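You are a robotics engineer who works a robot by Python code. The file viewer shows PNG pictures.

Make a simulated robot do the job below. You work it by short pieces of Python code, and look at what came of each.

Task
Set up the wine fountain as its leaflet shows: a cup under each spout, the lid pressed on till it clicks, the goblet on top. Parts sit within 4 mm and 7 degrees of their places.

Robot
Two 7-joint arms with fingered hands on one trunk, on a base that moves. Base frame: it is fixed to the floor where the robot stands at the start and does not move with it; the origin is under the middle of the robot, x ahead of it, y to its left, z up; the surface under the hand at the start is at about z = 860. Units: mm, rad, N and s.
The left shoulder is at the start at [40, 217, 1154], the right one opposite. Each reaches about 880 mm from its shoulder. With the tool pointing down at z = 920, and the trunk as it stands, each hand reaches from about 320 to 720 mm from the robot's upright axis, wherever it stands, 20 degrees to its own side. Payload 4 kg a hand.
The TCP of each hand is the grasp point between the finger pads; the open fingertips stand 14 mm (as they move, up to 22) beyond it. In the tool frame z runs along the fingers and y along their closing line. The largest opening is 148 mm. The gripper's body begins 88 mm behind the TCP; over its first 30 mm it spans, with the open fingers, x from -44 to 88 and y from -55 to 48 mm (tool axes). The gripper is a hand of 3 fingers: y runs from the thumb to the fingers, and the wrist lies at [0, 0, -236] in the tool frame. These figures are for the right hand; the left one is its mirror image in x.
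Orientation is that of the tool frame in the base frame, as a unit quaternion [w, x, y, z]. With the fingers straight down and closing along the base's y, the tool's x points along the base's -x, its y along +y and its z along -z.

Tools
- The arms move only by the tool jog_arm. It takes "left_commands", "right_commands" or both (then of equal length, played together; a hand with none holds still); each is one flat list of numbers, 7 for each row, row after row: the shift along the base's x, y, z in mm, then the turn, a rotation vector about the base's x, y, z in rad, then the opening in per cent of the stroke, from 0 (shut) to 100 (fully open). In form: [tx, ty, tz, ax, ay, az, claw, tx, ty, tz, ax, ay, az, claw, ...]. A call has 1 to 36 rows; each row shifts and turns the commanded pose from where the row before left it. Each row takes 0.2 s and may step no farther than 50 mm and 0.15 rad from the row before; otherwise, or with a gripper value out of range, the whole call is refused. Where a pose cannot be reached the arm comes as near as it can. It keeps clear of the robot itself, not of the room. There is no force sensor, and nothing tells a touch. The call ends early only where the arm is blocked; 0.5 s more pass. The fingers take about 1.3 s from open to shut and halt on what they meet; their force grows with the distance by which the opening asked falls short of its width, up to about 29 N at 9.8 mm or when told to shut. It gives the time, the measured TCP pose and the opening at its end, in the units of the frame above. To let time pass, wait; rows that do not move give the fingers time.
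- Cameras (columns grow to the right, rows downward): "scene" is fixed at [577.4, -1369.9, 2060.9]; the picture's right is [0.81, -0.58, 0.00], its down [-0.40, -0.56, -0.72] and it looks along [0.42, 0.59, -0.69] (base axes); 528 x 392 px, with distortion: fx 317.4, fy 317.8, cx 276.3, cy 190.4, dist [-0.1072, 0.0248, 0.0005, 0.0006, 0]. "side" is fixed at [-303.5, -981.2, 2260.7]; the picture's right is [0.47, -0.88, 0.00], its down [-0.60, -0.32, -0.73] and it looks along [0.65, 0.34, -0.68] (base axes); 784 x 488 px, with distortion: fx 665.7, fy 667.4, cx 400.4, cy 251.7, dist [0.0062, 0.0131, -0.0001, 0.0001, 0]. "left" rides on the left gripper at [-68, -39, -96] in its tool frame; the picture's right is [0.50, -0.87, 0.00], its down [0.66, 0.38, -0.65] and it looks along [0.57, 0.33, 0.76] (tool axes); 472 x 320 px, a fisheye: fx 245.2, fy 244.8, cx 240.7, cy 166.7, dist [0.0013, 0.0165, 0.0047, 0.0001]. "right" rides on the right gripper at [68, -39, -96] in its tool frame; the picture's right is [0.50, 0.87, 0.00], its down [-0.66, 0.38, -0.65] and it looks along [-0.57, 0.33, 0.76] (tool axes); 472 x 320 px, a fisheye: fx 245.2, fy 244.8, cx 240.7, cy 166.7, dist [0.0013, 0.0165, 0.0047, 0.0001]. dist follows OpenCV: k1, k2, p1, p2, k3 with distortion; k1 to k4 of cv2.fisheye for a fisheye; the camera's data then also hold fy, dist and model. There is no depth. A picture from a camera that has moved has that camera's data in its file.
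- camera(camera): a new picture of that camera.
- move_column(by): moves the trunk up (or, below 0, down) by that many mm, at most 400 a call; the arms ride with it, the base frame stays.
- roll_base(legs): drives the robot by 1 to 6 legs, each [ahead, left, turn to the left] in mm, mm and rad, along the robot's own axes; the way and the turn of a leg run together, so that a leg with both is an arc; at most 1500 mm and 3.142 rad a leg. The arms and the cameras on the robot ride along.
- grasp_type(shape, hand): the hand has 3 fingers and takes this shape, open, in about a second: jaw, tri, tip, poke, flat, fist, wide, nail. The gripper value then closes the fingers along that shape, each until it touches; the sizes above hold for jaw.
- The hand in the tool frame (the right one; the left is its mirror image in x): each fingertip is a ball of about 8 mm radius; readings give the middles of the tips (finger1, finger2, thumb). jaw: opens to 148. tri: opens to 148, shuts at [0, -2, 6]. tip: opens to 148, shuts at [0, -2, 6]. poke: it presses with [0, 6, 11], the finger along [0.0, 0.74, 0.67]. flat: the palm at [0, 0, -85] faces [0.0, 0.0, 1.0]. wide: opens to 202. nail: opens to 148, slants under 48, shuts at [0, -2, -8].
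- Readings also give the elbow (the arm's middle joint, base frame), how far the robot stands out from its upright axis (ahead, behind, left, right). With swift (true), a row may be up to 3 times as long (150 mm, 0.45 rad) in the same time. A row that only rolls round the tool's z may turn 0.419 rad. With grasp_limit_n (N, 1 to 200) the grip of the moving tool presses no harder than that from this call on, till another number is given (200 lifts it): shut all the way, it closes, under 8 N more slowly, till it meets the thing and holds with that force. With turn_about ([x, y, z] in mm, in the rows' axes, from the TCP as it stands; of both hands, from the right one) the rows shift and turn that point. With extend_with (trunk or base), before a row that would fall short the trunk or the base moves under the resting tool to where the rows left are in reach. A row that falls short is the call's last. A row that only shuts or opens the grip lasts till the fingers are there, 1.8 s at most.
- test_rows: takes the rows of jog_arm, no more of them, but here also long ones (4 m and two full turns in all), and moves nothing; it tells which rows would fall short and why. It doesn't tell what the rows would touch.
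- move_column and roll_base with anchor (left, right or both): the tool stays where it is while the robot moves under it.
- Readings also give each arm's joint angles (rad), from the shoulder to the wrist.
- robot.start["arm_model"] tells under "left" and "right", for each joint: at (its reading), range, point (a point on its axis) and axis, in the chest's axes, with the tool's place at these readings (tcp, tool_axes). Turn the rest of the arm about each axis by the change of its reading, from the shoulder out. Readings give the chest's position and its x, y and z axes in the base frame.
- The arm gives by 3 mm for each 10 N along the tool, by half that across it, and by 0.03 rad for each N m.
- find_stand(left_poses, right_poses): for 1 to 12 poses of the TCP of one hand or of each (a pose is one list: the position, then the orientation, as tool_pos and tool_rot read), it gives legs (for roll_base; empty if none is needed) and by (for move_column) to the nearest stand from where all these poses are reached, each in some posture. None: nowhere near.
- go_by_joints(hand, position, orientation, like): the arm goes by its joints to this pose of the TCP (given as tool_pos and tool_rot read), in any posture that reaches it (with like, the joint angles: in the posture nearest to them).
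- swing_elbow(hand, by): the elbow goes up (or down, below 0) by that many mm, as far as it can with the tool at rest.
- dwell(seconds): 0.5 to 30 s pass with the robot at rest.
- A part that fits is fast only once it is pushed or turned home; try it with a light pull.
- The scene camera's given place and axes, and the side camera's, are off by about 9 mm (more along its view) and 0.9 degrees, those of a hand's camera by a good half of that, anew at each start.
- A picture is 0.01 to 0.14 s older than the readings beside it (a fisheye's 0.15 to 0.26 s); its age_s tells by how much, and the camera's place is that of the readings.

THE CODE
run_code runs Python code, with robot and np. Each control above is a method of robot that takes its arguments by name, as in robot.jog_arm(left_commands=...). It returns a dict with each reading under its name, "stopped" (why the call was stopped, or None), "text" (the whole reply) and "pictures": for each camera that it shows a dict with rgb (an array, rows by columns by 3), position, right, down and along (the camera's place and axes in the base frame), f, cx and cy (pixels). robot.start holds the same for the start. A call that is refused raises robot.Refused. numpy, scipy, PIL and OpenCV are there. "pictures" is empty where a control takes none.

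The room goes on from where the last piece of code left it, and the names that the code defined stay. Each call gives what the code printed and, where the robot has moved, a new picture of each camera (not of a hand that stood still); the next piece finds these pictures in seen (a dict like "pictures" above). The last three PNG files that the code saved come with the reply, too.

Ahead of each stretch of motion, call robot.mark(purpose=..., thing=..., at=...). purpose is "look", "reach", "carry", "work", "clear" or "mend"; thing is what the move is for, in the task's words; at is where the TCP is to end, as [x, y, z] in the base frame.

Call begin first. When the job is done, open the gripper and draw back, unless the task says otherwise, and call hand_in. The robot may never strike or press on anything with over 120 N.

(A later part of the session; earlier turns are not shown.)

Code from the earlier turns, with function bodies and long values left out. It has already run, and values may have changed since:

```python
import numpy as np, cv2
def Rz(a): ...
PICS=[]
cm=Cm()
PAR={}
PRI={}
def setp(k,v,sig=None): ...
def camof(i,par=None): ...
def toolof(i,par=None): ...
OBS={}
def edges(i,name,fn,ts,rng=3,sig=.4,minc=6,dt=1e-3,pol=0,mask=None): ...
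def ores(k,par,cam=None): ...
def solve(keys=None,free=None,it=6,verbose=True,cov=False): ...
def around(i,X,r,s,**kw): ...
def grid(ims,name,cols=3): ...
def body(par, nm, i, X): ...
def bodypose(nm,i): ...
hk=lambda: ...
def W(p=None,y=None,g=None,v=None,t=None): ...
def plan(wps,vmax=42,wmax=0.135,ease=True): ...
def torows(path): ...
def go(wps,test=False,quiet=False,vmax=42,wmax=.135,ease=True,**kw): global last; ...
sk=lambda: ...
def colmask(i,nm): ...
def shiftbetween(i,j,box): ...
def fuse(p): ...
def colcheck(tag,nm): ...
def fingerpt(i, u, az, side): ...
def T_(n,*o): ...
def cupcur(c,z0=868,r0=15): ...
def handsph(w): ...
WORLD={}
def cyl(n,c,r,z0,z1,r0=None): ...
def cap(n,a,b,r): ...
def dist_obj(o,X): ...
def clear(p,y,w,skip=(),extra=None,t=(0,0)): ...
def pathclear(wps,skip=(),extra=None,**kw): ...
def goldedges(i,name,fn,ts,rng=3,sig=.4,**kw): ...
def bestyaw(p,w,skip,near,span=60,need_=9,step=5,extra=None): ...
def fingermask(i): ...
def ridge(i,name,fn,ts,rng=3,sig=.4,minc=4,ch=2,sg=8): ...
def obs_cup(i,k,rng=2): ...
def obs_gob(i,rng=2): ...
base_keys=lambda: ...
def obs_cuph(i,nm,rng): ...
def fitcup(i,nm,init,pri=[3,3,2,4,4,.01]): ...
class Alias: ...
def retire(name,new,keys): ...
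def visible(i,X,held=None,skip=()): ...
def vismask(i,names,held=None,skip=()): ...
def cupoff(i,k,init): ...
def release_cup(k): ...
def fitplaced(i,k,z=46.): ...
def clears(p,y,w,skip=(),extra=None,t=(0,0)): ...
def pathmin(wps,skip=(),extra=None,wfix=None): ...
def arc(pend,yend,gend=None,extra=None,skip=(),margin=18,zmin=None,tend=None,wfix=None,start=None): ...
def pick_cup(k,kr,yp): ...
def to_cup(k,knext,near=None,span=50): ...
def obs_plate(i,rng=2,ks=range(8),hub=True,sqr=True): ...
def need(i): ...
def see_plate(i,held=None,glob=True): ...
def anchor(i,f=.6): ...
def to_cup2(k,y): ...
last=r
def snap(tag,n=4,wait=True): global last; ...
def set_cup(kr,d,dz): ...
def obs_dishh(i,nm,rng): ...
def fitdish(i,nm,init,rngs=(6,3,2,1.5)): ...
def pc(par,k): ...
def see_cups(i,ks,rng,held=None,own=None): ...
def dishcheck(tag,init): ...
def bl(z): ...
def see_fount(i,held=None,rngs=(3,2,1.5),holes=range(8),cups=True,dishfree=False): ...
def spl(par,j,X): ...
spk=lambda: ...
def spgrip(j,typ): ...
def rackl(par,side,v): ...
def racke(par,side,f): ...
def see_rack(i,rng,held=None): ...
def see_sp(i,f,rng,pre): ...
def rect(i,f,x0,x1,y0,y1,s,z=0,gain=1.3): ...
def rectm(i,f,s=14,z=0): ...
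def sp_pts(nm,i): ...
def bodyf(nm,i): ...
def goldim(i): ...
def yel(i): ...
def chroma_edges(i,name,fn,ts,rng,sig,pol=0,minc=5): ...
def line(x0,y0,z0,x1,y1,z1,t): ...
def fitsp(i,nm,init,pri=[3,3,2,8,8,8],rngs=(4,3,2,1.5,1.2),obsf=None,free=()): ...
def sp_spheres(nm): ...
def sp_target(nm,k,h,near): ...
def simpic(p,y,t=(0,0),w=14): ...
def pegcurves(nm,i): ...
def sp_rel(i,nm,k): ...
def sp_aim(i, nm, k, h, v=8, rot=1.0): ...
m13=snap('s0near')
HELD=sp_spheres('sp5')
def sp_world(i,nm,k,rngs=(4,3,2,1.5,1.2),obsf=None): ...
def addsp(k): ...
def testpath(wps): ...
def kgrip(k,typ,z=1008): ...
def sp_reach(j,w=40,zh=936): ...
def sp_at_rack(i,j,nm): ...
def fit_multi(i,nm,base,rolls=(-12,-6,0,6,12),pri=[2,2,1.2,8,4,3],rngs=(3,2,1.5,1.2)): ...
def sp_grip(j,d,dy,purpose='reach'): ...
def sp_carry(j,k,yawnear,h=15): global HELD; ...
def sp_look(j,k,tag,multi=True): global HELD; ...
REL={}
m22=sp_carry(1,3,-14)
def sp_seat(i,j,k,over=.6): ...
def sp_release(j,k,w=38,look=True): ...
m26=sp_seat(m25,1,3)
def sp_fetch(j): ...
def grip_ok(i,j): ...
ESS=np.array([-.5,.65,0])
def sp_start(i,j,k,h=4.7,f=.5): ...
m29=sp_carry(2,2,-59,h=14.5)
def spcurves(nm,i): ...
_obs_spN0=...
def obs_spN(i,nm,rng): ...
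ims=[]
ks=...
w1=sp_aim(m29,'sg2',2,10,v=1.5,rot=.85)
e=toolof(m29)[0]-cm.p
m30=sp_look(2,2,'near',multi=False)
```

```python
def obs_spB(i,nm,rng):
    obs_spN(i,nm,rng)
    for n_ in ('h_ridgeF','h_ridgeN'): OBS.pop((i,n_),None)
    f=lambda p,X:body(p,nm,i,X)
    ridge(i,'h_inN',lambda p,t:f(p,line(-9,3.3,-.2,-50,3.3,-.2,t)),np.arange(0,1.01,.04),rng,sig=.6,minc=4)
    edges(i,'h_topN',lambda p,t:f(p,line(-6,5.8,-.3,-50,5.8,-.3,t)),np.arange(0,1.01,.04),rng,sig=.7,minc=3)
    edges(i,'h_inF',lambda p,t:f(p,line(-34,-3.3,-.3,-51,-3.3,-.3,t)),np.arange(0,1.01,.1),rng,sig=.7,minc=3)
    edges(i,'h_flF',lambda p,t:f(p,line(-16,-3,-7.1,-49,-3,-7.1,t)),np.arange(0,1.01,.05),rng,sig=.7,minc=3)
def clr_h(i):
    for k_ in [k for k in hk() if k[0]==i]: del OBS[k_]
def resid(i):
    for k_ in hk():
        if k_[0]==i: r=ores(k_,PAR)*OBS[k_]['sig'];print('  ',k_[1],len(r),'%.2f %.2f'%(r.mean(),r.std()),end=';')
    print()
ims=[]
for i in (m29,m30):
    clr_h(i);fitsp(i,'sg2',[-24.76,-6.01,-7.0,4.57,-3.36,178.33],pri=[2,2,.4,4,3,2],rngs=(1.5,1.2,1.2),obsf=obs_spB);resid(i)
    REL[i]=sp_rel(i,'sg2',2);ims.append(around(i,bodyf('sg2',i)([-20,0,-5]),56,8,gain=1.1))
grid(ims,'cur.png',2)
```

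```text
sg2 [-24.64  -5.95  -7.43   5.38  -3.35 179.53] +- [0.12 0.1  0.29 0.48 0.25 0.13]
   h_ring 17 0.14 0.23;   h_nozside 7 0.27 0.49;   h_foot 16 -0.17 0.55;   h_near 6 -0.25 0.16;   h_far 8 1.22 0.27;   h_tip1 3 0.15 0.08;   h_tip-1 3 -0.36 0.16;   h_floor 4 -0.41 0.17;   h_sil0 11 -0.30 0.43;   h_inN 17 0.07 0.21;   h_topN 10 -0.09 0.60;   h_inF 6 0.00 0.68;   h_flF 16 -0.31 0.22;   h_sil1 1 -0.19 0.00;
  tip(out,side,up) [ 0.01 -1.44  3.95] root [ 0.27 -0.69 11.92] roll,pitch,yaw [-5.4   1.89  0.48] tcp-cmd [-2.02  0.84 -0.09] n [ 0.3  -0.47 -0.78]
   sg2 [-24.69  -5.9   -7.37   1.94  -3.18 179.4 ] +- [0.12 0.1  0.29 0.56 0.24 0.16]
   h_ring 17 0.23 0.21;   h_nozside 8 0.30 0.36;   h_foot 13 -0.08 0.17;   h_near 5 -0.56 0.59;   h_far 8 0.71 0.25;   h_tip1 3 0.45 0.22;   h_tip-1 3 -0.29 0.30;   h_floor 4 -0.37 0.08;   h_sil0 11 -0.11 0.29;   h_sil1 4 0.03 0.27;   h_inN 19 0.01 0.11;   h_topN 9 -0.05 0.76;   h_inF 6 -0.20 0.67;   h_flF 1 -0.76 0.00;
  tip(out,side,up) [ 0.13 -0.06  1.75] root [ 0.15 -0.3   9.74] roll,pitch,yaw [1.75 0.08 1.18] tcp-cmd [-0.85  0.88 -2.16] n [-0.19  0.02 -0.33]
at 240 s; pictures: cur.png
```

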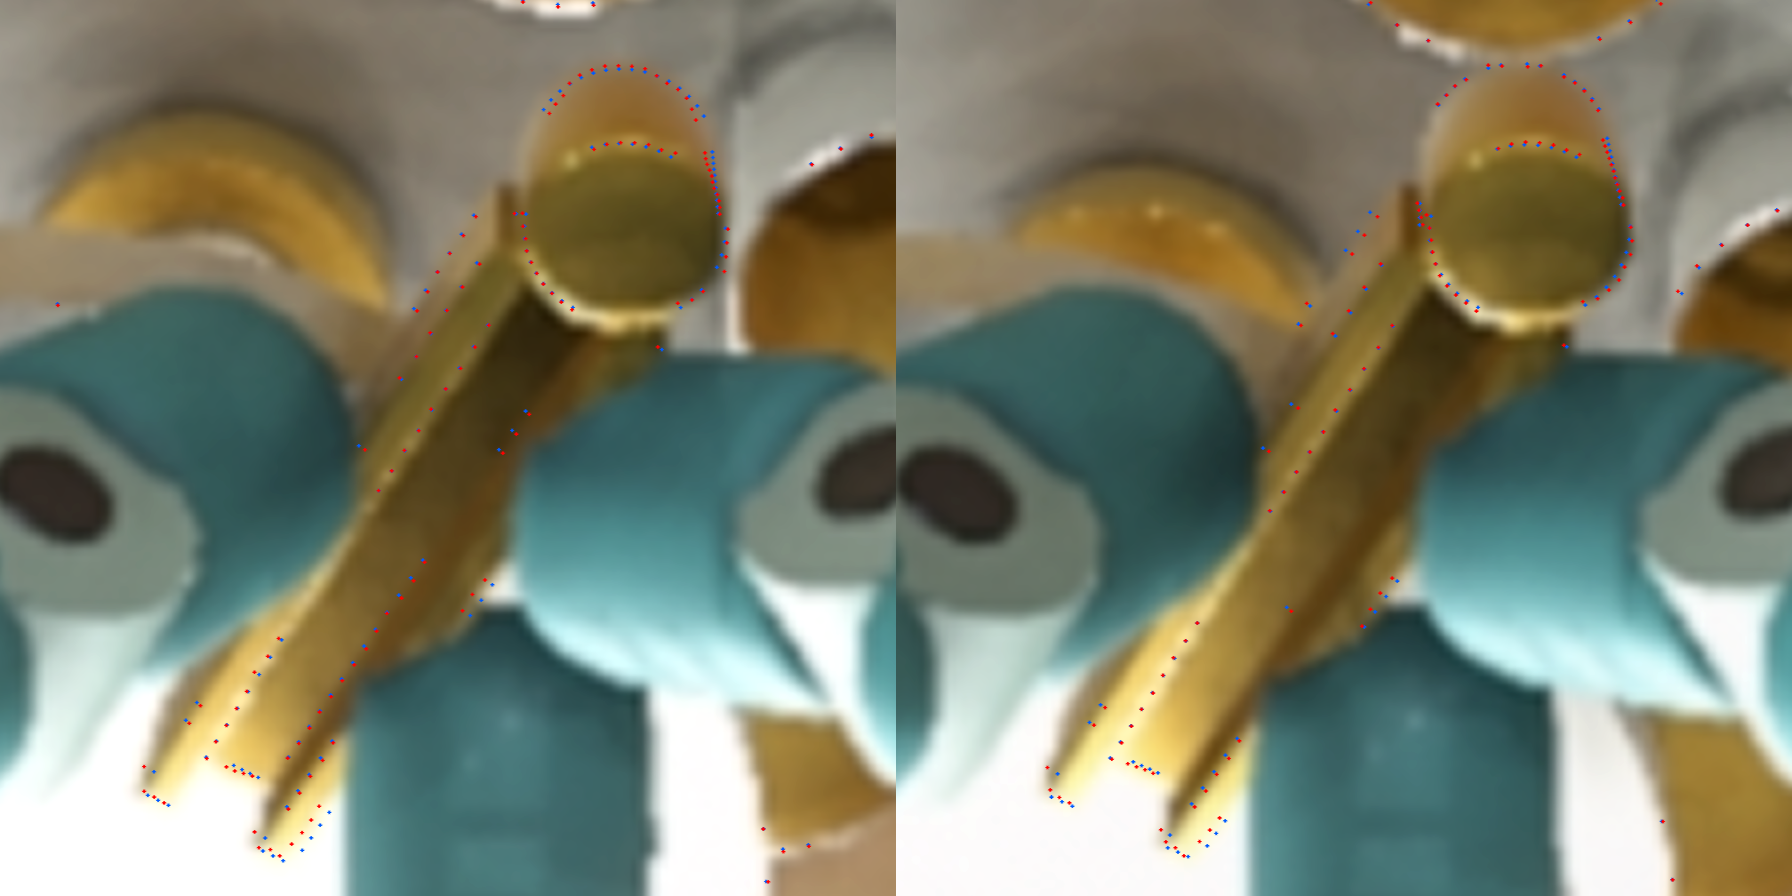

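```python
def sp_look(j,k,tag,multi=False,obsf=None,zs=.6):
    global HELD
    nm='sg%d'%j
    i=snap('s%d%s'%(j,tag));print('   w',PICS[i]['w'],PICS[i]['tips'].tolist())
    b0=PAR[nm].copy();best=None
    for of in ((obsf,) if obsf else (obs_spN,obs_spB)):
        for ro in ((-4,0,4) if multi else (0,)):
            clr_h(i);init=b0.copy();init[3]+=ro;init[1]-=np.radians(ro)*5;setp(nm,init,[1.5,1.5,zs+.5*multi,4,3,1.5]);PRI[nm]=(b0.copy(),PRI[nm][1])
            for rng in ((2.5,2,1.5,1.2) if multi else (2,1.5,1.2)):
                of(i,nm,rng);ks=[q for q in hk() if q[0]==i];solve(ks,[nm],verbose=False)
            r=np.concatenate([ores(q,PAR) for q in ks]);sc=np.exp(-r**2/2).sum()-.35*len(r)
            print('     ',of.__name__,ro,'score %.0f/%d'%(sc,len(r)),PAR[nm])
            if best is None or sc>best[0]: best=(sc,PAR[nm].copy(),of)
    clr_h(i);PAR[nm]=best[1];best[2](i,nm,1.2)
    HELD=sp_spheres(nm)
    see_fount(i,HELD,holes=[q for q in range(8) if 'k%d'%q not in WORLD])
    REL[i]=sp_rel(i,nm,k)
    around(i,bodyf(nm,i)([-22,0,-5]),70,7,name='cur.png');return i
p=cm.p+Rz(PAR['dish'][3]+90)@[0,.15,-5.2]
robot.mark(purpose='carry',thing='spout',at=[float(x) for x in p-[0,0,4.5]])
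go([W(p,cm.yaw-.6,v=1.7)],ease=False)
m31=sp_look(2,2,'in')
```

```text
t 241.3 pos [492.0, -360.4, 1013.2] yaw -58.0 w 12.8 err [ 0.53  0.81 -2.55] [ 0.11 -0.15  0.01] q [ 1.63  2.17 -1.5   1.74 -2.37  2.22  1.66] chest 1225.5
   w 12.8 [[7.7, 6.3, 5.1], [-8.8, 4.2, 4.5], [0.2, -18.0, 6.5]]
      obs_spN 0 score 34/81 [-24.65  -5.87  -7.89   1.28  -4.81 178.46]
      obs_spB 0 score 53/127 [-24.58  -5.9   -8.     3.22  -4.81 179.72]
  tip(out,side,up) [-0.37 -1.59 -3.16] root [-0.13 -1.66  4.84] roll,pitch,yaw [0.52 1.7  1.03] tcp-cmd [ 0.19  1.51 -2.37] n [-0.11  0.06  0.14]
at 242 s; pictures: scene, right, side, cur.png
```

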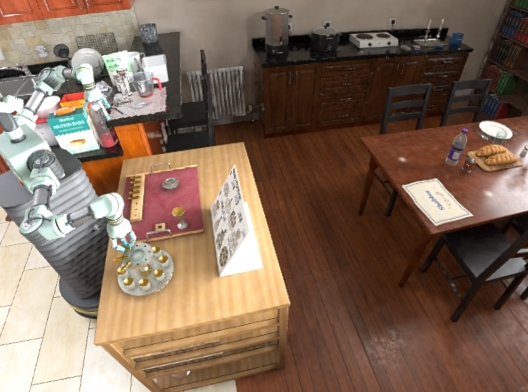

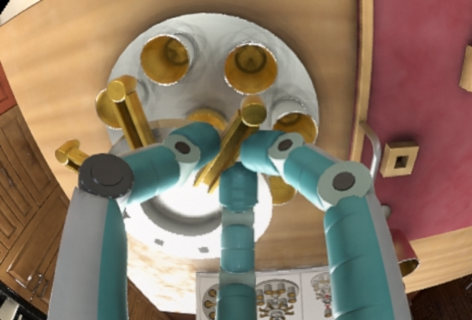

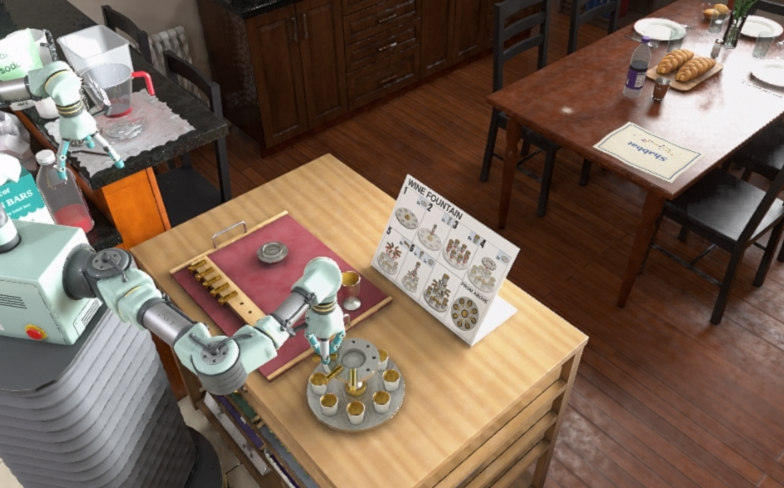

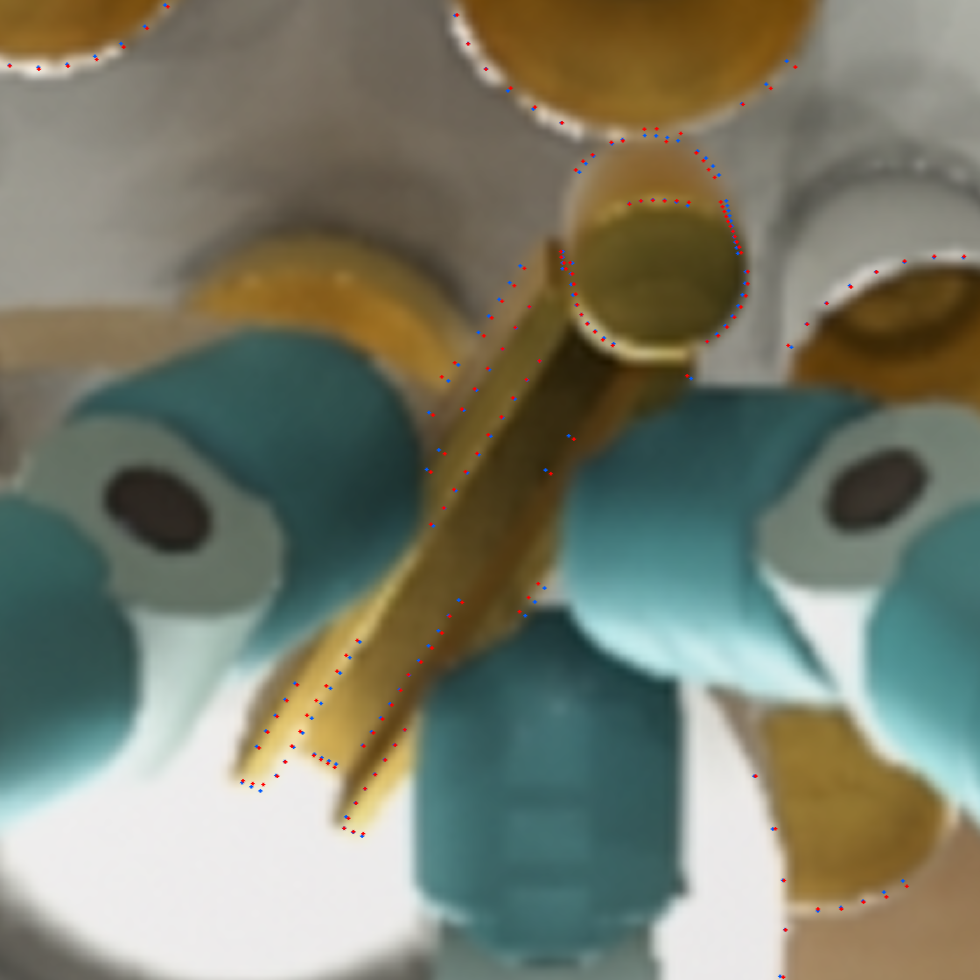

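```python
m32=sp_seat(m31,2,2,over=.9)
tip,root,e=REL[m32]
if root[2]<.8 and abs(e[1])<4: m33=sp_release(2,2)
```

```text
t 242.7 pos [491.0, -360.7, 1009.5] yaw -58.0 w 12.8 err [ 0.12  0.8  -0.52] [ 0.17 -0.05  0.01] q [ 1.64  2.17 -1.52  1.74 -2.37  2.21  1.67] chest 1225.5
   w 12.8 [[7.7, 6.3, 5.1], [-8.8, 4.2, 4.5], [0.2, -18.0, 6.5]]
      obs_spN 0 score 39/85 [-24.51  -5.71  -8.1    1.81  -4.21 180.3 ]
      obs_spB 0 score 58/136 [-24.55  -5.86  -8.03   3.61  -4.12 179.92]
  tip(out,side,up) [-0.5  -1.18 -8.83] root [-0.37 -1.2  -0.83] roll,pitch,yaw [0.11 0.96 1.19] tcp-cmd [ 0.37  1.16 -1.76] n [ 0.37 -0.66 -0.66]
t 246.1 pos [492.0, -360.6, 1039.1] yaw -58.0 w 39.5 err [ 1.12  0.9  -2.92] [ 0.17 -0.05  0.01] q [ 1.55  2.17 -1.4   1.73 -2.35  2.27  1.63] chest 1225.5
   sq2 [-22.72  -3.73 -40.27  14.04  -5.22 178.55] +- [0.21 0.2  0.67 0.53 0.53 0.16]
  tip(out,side,up) [-0.26 -3.11 -9.  ] root [-0.   -1.67 -1.13] roll,pitch,yaw [-10.37   1.8   -0.61] tcp-cmd [-0.02  1.6  -2.44] n [ 0.02 -0.12  0.03]
at 247 s; pictures: scene, right, side, cur.png, rel.png
```

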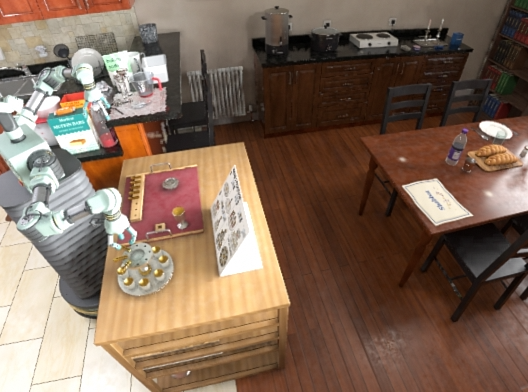

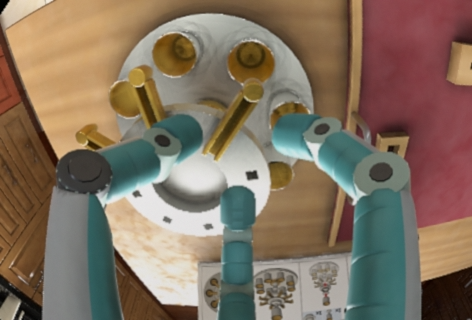

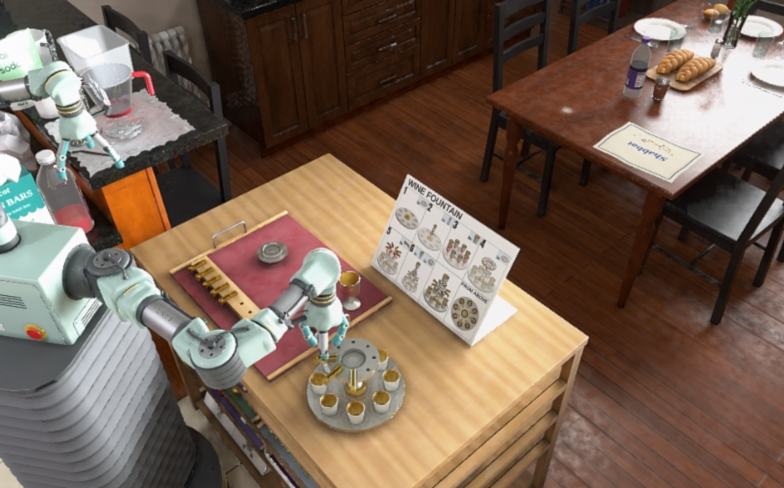

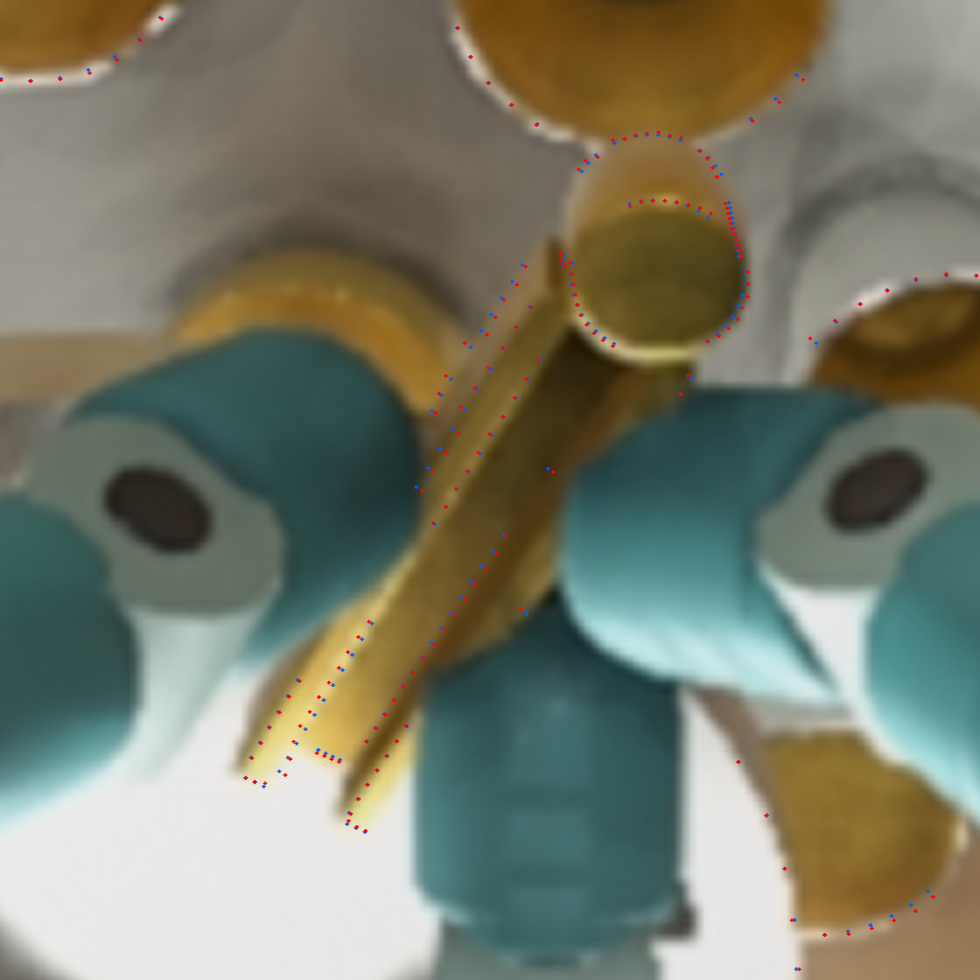

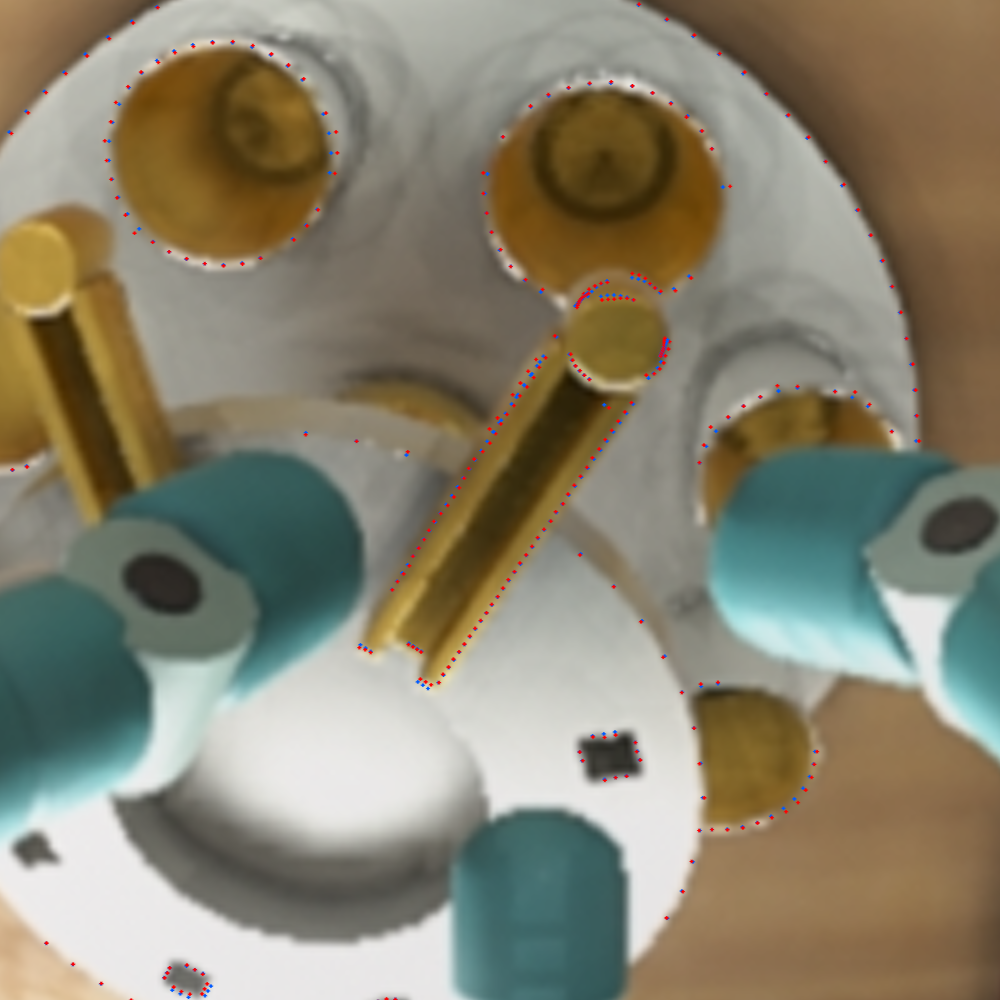

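```python
def sp_carry(j,k,yawnear,h=14.5):
    global HELD
    nm='sg%d'%j
    HELD=sp_spheres(nm);sv=WORLD.pop('s%d'%j,None)
    p,y,t=sp_target(nm,k,h,yawnear);up=cm.p+[0,0,26]
    robot.mark(purpose='carry',thing='spout',at=[float(x) for x in p-[0,0,h]])
    r=go([W(cm.p+[0,0,10],v=4),W(up,v=12)],ease=False)
    if r['right_gripper_width']<6:
        WORLD['s%d'%j]=sv;raise RuntimeError('slipped')
    i=snap('s%dlift'%j);print('   w',PICS[i]['w'],PICS[i]['tips'].tolist());fit_multi(i,nm,PAR[nm].copy(),rolls=(-4,0,4),pri=[2,2,1.,6,4,3])
    around(i,bodyf(nm,i)([-22,0,-5]),70,7,name='lift.png')
    HELD=sp_spheres(nm);p,y,t=sp_target(nm,k,h,yawnear);hov=p+[0,0,12]
    wp,cl=arc(hov,y,0,extra=HELD,tend=t,wfix=14,margin=16)
    print('clear',cl,[np.round(x['p']) for x in wp],'yaw',y,'tilt',t)
    tt=go(wp+[W(p,v=6)],test=True) if False else None
    go(wp+[W(p,v=6)])
    return sp_look(j,k,'over',multi=True)
m34=sp_fetch(3)
if grip_ok(m34,3): m35=sp_carry(3,1,-104)
```

```text
clear (np.float64(24.1), 'k2') [array([ 568.,  -99., 1042.]), array([612.,  54., 936.])] low (5.751643885446509, 's3')
t 250.3 pos [612.2, 54.8, 906.8] yaw -20.2 w 39.8 err [-0.06  1.25 -1.7 ] [ 0.04  0.23 -0.31] q [ 1.58  1.22 -1.91  2.4  -2.29  1.61  2.95] chest 1220.9
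   expected [-24.56  -8.6   -7.72   0.06  -0.27 179.89]
   sr3 [-24.79  -8.11  -8.15   0.1   -0.24 180.18] +- [0.13 0.09 0.3  0.27 0.2  0.11]
   axis y -8.03 move (hand frame) [ 0.41 -0.73 -3.35] tcp-cmd [-0.86  1.77 -1.84] tcp z 906.6627923013242
t 251.8 pos [612.8, 53.8, 903.6] yaw -20.2 w 39.8 err [ 0.56  0.9  -1.7 ] [ 0.04  0.23 -0.31] q [ 1.57  1.23 -1.91  2.39 -2.3   1.6   2.95] chest 1220.9
t 253.6 stop None pos [612.7, 53.9, 903.4] yaw,ty,tx [-20.51   0.09   0.13] w 10.9 q [1.571, 1.227, -1.908, 2.393, -2.3, 1.604, 2.946] chest [220.0, 258.0, 1221.0]
   tips [[8.7, 6.2, 5.8], [-7.0, 5.0, 6.9], [-0.1, -21.4, 6.8]] (array([ 1.8, -6.8]), np.float64(14.720621961658827), np.float64(6.5))
   w 11.7 [[6.5, 4.2, 5.6], [-5.1, 5.1, 5.0], [0.0, -18.9, 6.0]] tcp z 902.671505214953 tcp-cmd [-0.72  0.23 -2.63]
     roll0 -6 score 96/111 [-26.17  -7.56  -5.35   1.56  -1.23 180.77]
     roll0 0 score 94/108 [-26.17  -7.57  -5.34   2.22  -1.23 180.81]
     roll0 6 score 93/109 [-26.2   -7.6   -5.29   2.71  -1.2  180.84]
   sg3 [-26.15  -7.56  -5.4    1.27  -1.29 180.75] +- [0.15 0.12 0.37 0.54 0.27 0.14]
t 255.6 pos [612.0, 54.4, 928.9] yaw -20.2 w 10.2 err [-0.24  1.5  -2.4 ] [ 0.04  0.23 -0.31] q [ 1.63  1.24 -1.87  2.42 -2.25  1.67  2.91] chest 1220.9
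   w 10.2 [[6.5, 4.2, 5.6], [-6.2, 5.6, 5.7], [0.4, -19.7, 7.2]]
     roll0 -4 score 100/120 [-26.33  -7.27  -5.16   5.46  -1.68 180.23]
     roll0 0 score 100/121 [-26.34  -7.28  -5.15   5.53  -1.68 180.24]
     roll0 4 score 99/120 [-26.34  -7.28  -5.14   5.58  -1.66 180.24]
   sg3 [-26.35  -7.28  -5.11   5.62  -1.65 180.23] +- [0.14 0.12 0.36 0.5  0.28 0.14]
clear (np.float64(16.5), 'dish') [array([ 586.,  -98., 1034.]), array([ 541., -360., 1034.])] yaw -104.42237903393578 tilt [-5.62  1.65]
t 259.8 pos [540.8, -358.0, 1018.9] yaw -104.4 w 10.1 err [-0.43  2.18 -2.7 ] [-0.06  0.16 -0.13] q [ 1.68  2.03 -1.5   1.6  -2.42  2.31  2.42] chest 1223.1
   w 10.1 [[6.5, 4.2, 5.6], [-6.2, 5.6, 5.7], [0.4, -19.7, 7.2]]
      obs_spN -4 score 34/76 [-25.57  -7.02  -6.56   3.87  -2.71 179.09]
      obs_spN 0 score 34/76 [-25.58  -7.02  -6.59   3.95  -2.77 179.08]
      obs_spN 4 score 35/78 [-25.57  -7.01  -6.58   3.91  -2.75 179.07]
      obs_spB -4 score 46/113 [-25.57  -6.99  -6.54   4.65  -2.81 180.52]
      obs_spB 0 score 46/112 [-25.6   -7.02  -6.51   4.72  -2.8  180.54]
      obs_spB 4 score 46/113 [-25.54  -6.98  -6.57   4.8   -2.83 180.51]
  tip(out,side,up) [0.21 0.37 3.42] root [ 0.4   0.23 11.42] roll,pitch,yaw [1.03 1.39 0.41] tcp-cmd [-0.1   1.44 -2.52] n [-0.3  -0.96  0.2 ]
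at 260 s; pictures: scene, right, side, grip.png, lift.png, cur.png
```

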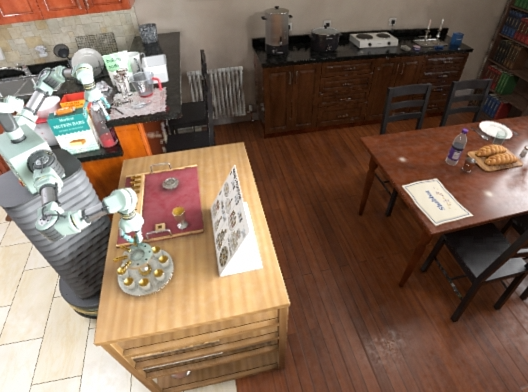

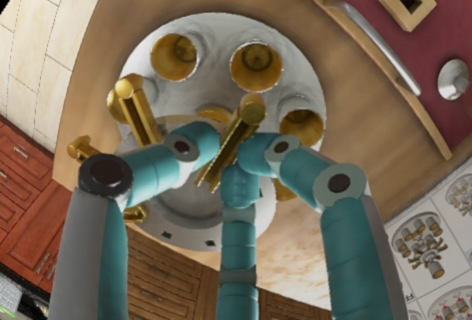

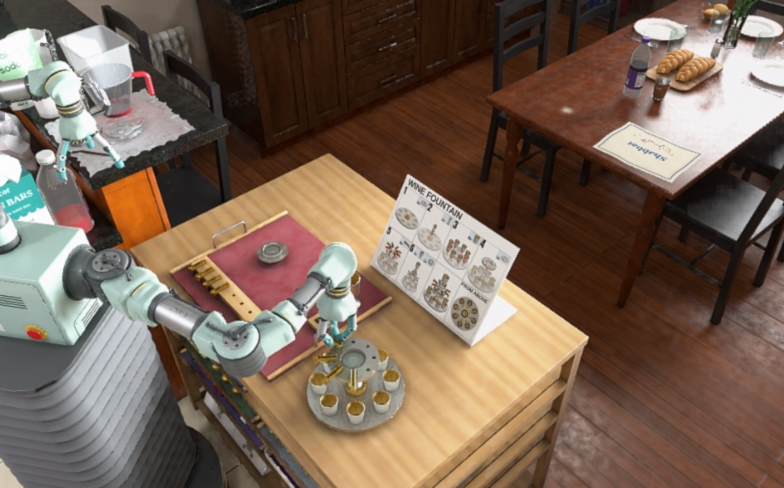

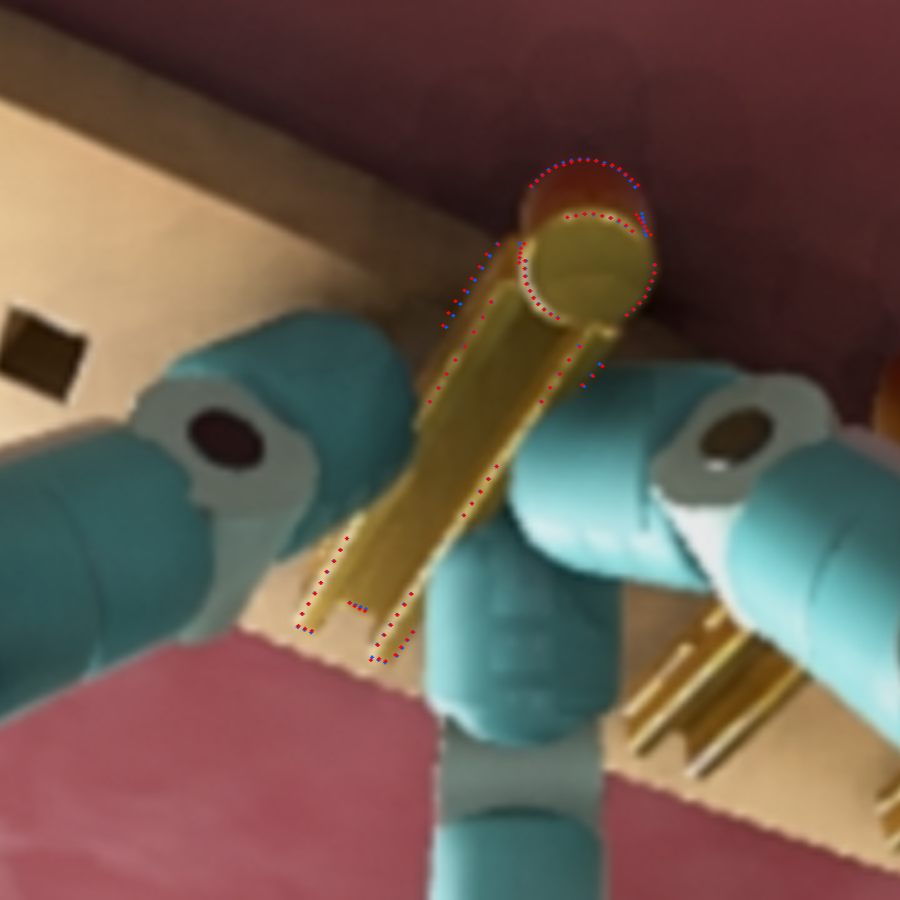

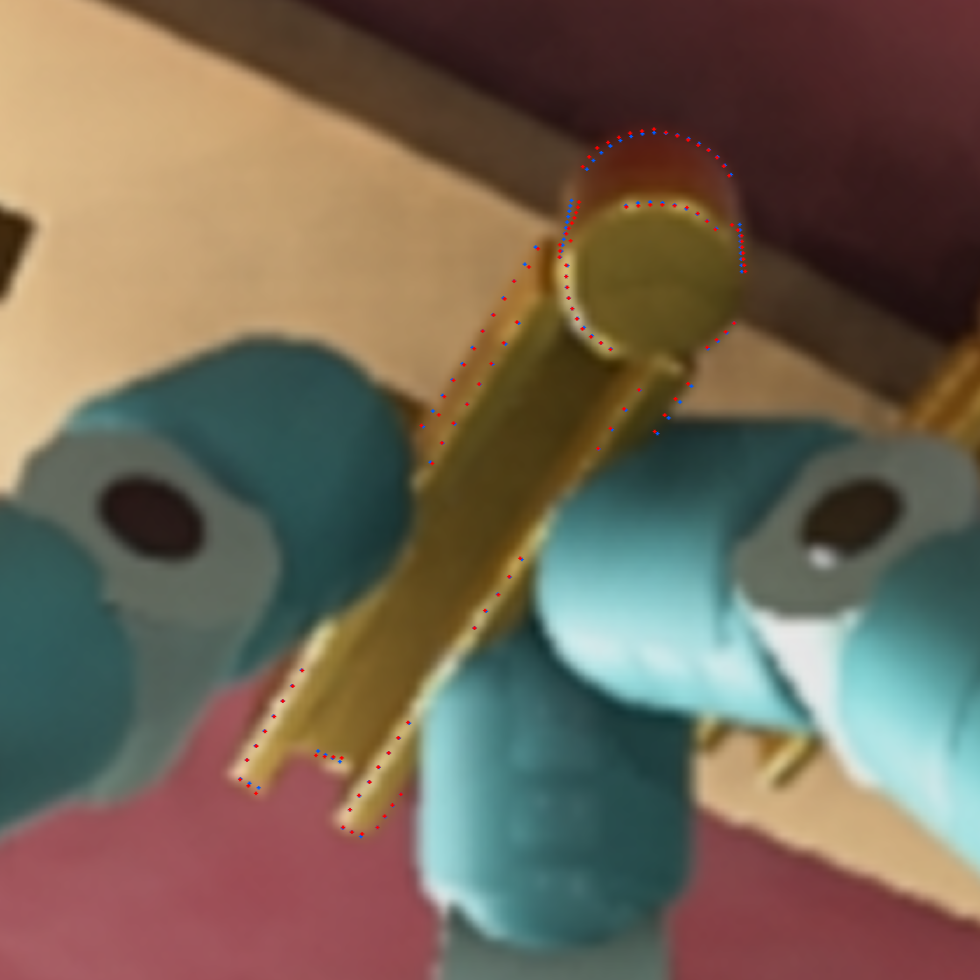

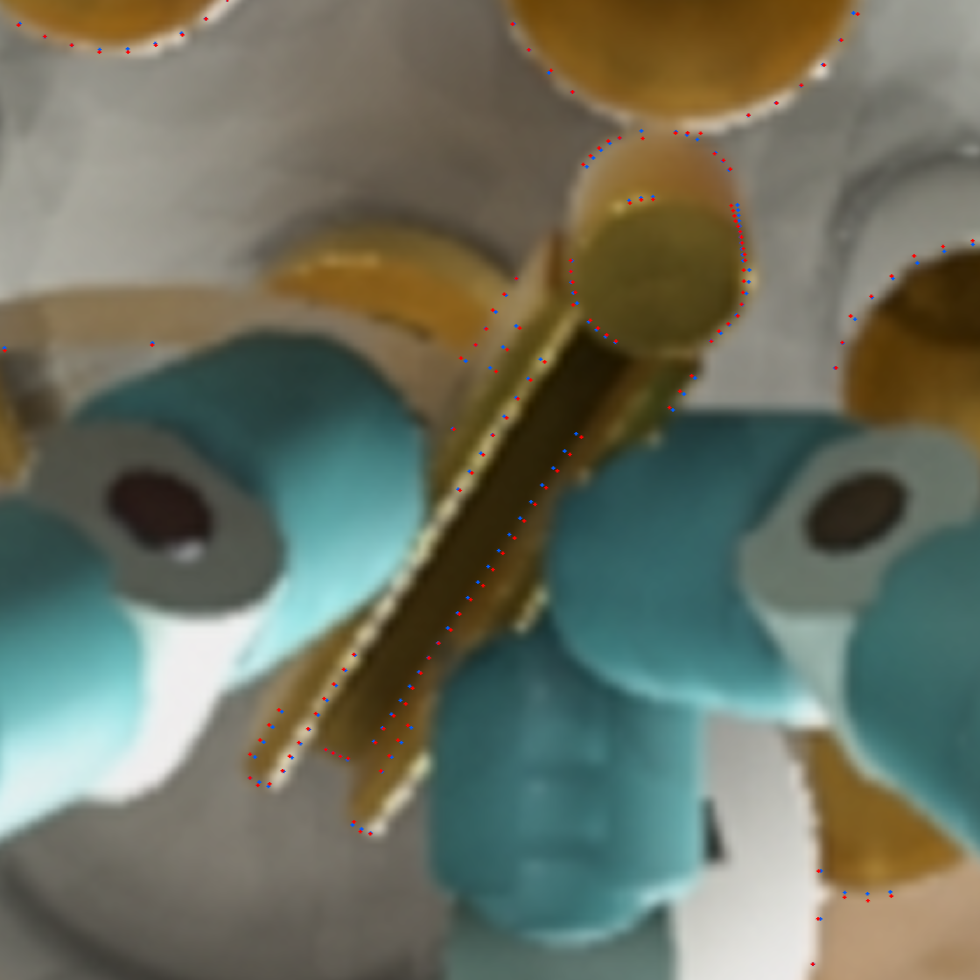

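```python
AIM=np.array([-.2,-.45,0])
def sp_start(i,j,k,h=4.5,rot=None):
    nm='sg%d'%j;tip,root,e=REL[i]
    if rot is None: rot=float(np.clip((np.abs(e).max()-1.5)/np.abs(e).max(),0,1))
    w1=sp_aim(i,nm,k,9.3,v=2.,rot=rot)
    w1['p']=w1['p']+Rz(PAR['dish'][3]+45*k)@AIM
    w2=dict(w1);w2['p']=w1['p']-[0,0,9.3-h];w2['v']=1.7
    print('   corr',w1['p']-cm.p,w1['y']-cm.yaw,w1['t']-cm.t)
    robot.mark(purpose='carry',thing='spout',at=[float(x) for x in w2['p']-[0,0,h]])
    pit=PAR[nm][4]
    go([w1,w2],ease=False)
    i2=sp_look(j,k,'in');tip,root,e=REL[i2]
    ok=tip[2]<-2.3 and abs(PAR[nm][4]-pit)<2.6
    return i2,ok
def sp_finish(i,j,k,w=38):
    i=sp_seat(i,j,k,over=.9);tip,root,e=REL[i]
    if root[2]<.8 and abs(e[1])<4: return sp_release(j,k,w),True
    return i,False
m36,ok=sp_start(m35,3,1);print(ok)
if ok: m37,ok=sp_finish(m36,3,1);print(ok)
```

```text
corr [ 0.7  -0.6  -2.12] 0.0 [-0.  0.]
t 261.7 pos [541.2, -360.4, 1011.9] yaw -104.4 w 10.1 err [-0.73  0.37 -2.78] [-0.24  0.01  0.03] q [ 1.69  2.03 -1.53  1.59 -2.42  2.29  2.43] chest 1223.1
   w 10.1 [[6.5, 4.2, 5.6], [-6.2, 5.6, 5.7], [0.4, -19.7, 7.2]]
      obs_spN 0 score 32/78 [-25.51  -7.03  -6.49   4.07  -2.16 179.29]
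      obs_spB 0 score 48/113 [-25.49  -6.97  -6.52   5.01  -2.18 180.7 ]
  tip(out,side,up) [-1.26 -0.35 -3.62] root [-1.15 -0.45  4.38] roll,pitch,yaw [0.68 0.75 0.51] tcp-cmd [-0.7   0.41 -2.18] n [-0.4  -0.6   0.17]
True
t 263.1 pos [540.7, -358.5, 1008.2] yaw -104.4 w 10.1 err [-1.17  1.78 -1.2 ] [-0.24  0.02 -0.13] q [ 1.71  2.03 -1.55  1.6  -2.41  2.27  2.45] chest 1223.1
   w 10.1 [[6.5, 4.2, 5.6], [-6.8, 5.1, 5.2], [0.4, -19.7, 7.2]]
      obs_spN 0 score 41/86 [-25.87  -7.36  -6.51   4.74  -3.39 179.42]
      obs_spB 0 score 50/121 [-25.78  -7.21  -6.66   4.71  -3.27 180.81]
  tip(out,side,up) [ 0.29  0.48 -8.56] root [ 0.54  0.36 -0.56] roll,pitch,yaw [0.94 1.77 0.69] tcp-cmd [-0.88  1.58 -2.46] n [-0.21 -0.9  -0.18]
t 266.8 pos [541.2, -359.7, 1039.5] yaw -104.4 w 38.4 err [-0.67  0.58 -1.9 ] [-0.06  0.15  0.03] q [ 1.6   2.02 -1.41  1.59 -2.42  2.35  2.4 ] chest 1223.1
   sq1 [ -24.07   -3.7   -39.19   12.46   -5.2  -179.93] +- [0.18 0.18 0.6  0.54 0.54 0.17]
  tip(out,side,up) [-0.5  -1.39 -7.46] root [ 0.03 -0.46  0.46] roll,pitch,yaw [-6.66  3.76 -0.26] tcp-cmd [-0.72  2.23 -2.17] n [-0.24  0.44 -0.73]
True
at 267 s; pictures: scene, right, side, cur.png, rel.png
```

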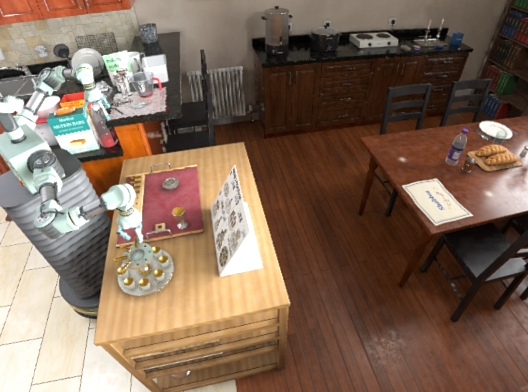

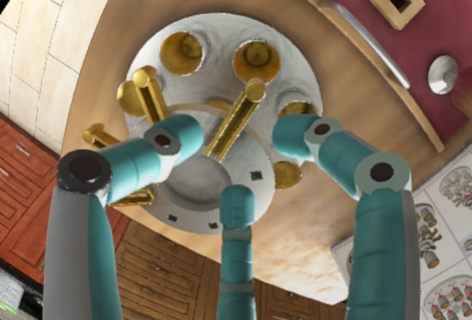

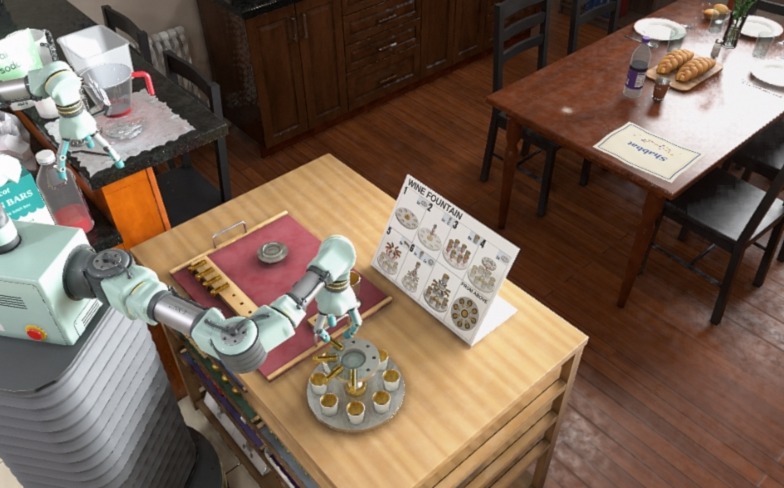

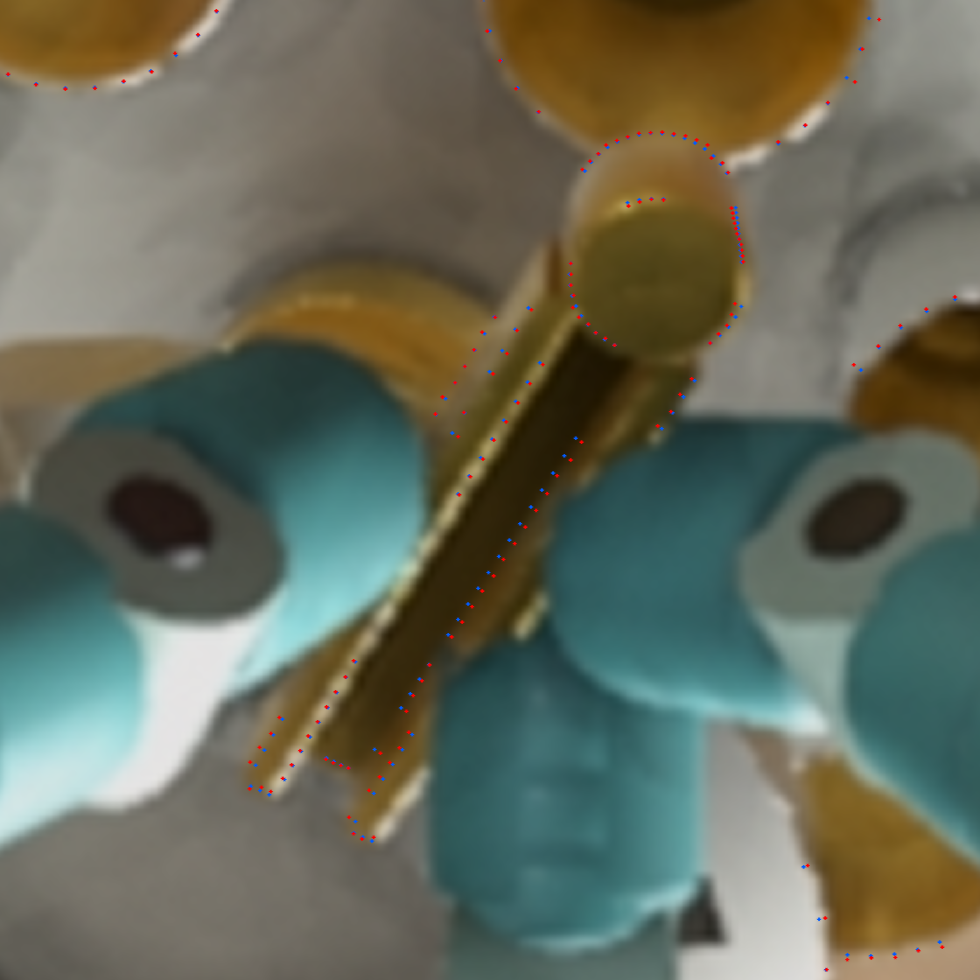

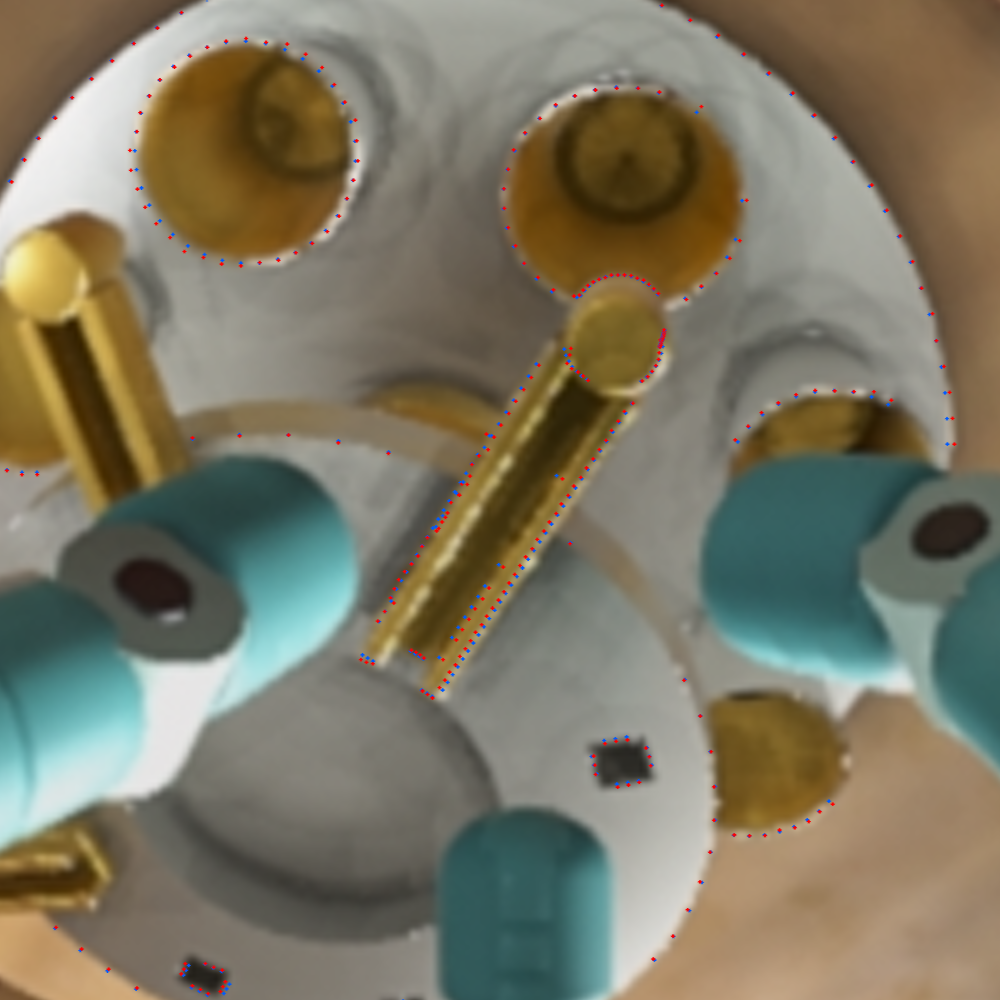

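```python
if '_go' not in globals(): _go=go
def go(wps,test=False,check=True,**kw):
    if check and not test:
        path=plan(wps,kw.get('vmax',42),kw.get('wmax',.135),kw.get('ease',True))
        if len(path)>7:
            st=int(np.ceil(len(path)/36));sub=path[st-1::st]
            if (len(path)%st): sub=sub+[path[-1]]
            rows,p,R=torows(sub[:36]);t=robot.test_rows(right_commands=sum(rows,[]))
            if 'every row is in reach' not in t['text']: print(t['text']);raise RuntimeError('not in reach')
    return _go(wps,test=test,**kw)
m38=sp_fetch(4)
print(last['right_elbow'] if 'right_elbow' in last else [k for k in last if 'elbow' in k])
if grip_ok(m38,4): m39=sp_carry(4,0,-149)
```

```text
clear (np.float64(25.7), 'k1') [array([ 597.,  -61., 1041.]), array([626.,  94., 936.])] low (5.791825626039959, 's4')
t 271.0 pos [626.5, 94.8, 906.6] yaw -20.2 w 38.4 err [ 0.22  0.86 -1.9 ] [ 0.04  0.23 -0.31] q [ 1.45  1.1  -1.74  2.34 -2.32  1.69  2.98] chest 1223.4
   expected [-25.21  -8.16  -7.57   0.08  -0.23 179.93]
   sr4 [-24.5   -7.8   -8.31   0.11  -0.2  180.48] +- [0.12 0.09 0.29 0.27 0.2  0.11]
   axis y -7.59 move (hand frame) [ 0.7  -0.29 -3.51] tcp-cmd [-0.4   1.12 -1.97] tcp z 906.526535616261
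t 273.6 pos [625.6, 94.7, 902.8] yaw -19.7 w 39.7 err [-0.92  1.11 -2.34] [-0.23  0.04 -0.32] q [ 1.44  1.09 -1.75  2.33 -2.33  1.69  2.98] chest 1223.4
t 275.2 stop None pos [625.8, 94.5, 902.8] yaw,ty,tx [-20.04   0.04  -0.23] w 14.6 q [1.445, 1.093, -1.751, 2.335, -2.334, 1.688, 2.979] chest [219.2, 257.6, 1223.4]
   tips [[11.0, 6.8, 5.4], [-7.1, 5.8, 4.9], [-0.2, -18.0, 6.4]] (array([ 2.54, -4.31]), np.float64(13.964076668026868), np.float64(5.566666666666667))
   w 15.4 [[8.8, 6.0, 4.2], [-7.8, 6.2, 3.7], [-0.2, -18.0, 6.4]] tcp z 902.8988574719893 tcp-cmd [-0.74  0.9  -2.24]
     roll0 -6 score 105/123 [-26.02  -5.65  -4.97  -1.37  -1.98 178.35]
     roll0 0 score 105/123 [-26.03  -5.66  -4.93  -1.32  -1.96 178.35]
     roll0 6 score 55/72 [-25.94  -8.96  -4.38  16.53   0.24 178.24]
   sg4 [-26.04  -5.66  -4.94  -1.27  -2.02 178.34] +- [0.14 0.12 0.36 0.51 0.26 0.15]
[593.3, -177.1, 1197.0]
t 277.2 pos [625.7, 95.2, 929.7] yaw -19.7 w 15.8 err [-0.82  1.61 -1.44] [-0.23  0.04 -0.32] q [ 1.53  1.1  -1.75  2.36 -2.27  1.73  2.96] chest 1222.0
   w 15.8 [[9.6, 6.2, 4.2], [-7.8, 5.3, 5.1], [0.3, -19.0, 5.6]]
     roll0 -4 score 103/121 [-26.23  -6.72  -4.49   2.88  -1.85 179.31]
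     roll0 0 score 103/121 [-26.24  -6.73  -4.48   2.92  -1.85 179.32]
     roll0 4 score 103/120 [-26.25  -6.73  -4.44   2.96  -1.81 179.33]
   sg4 [-26.29  -6.76  -4.33   2.96  -1.74 179.35] +- [0.14 0.12 0.35 0.52 0.26 0.14]
clear (np.float64(16.5), 'dish') [array([ 611.,  -59., 1033.]), array([ 577., -393., 1033.])] yaw -148.5419921418027 tilt [-2.96  1.74]
t 282.2 pos [576.9, -392.4, 1017.9] yaw -148.5 w 16.2 err [ 0.22  1.07 -3.26] [-0.08  0.3  -0.24] q [ 1.92  1.96 -1.6   1.4  -2.57  2.35  3.02] chest 1227.1
   w 16.2 [[9.8, 5.3, 4.5], [-7.4, 5.6, 4.1], [0.3, -19.0, 5.6]]
      obs_spN -4 score 41/99 [-25.59  -6.22  -6.34   0.83  -3.5  179.34]
      obs_spN 0 score 41/100 [-25.58  -6.23  -6.36   0.9   -3.52 179.36]
      obs_spN 4 score 41/99 [-25.6   -6.22  -6.33   0.78  -3.52 179.34]
      obs_spB -4 score 50/101 [-25.51  -6.11  -6.52   0.31  -3.65 178.63]
      obs_spB 0 score 49/101 [-25.51  -6.11  -6.49   0.21  -3.6  178.64]
      obs_spB 4 score 49/101 [-25.51  -6.11  -6.5    0.27  -3.62 178.64]
  tip(out,side,up) [-1.8   2.21  2.75] root [-1.48  1.82 10.74] roll,pitch,yaw [ 2.81  2.32 -0.8 ] tcp-cmd [-1.06  0.99 -3.02] n [-1.51 -0.7  -0.03]
at 283 s; pictures: scene, right, side, grip.png, lift.png, cur.png
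```

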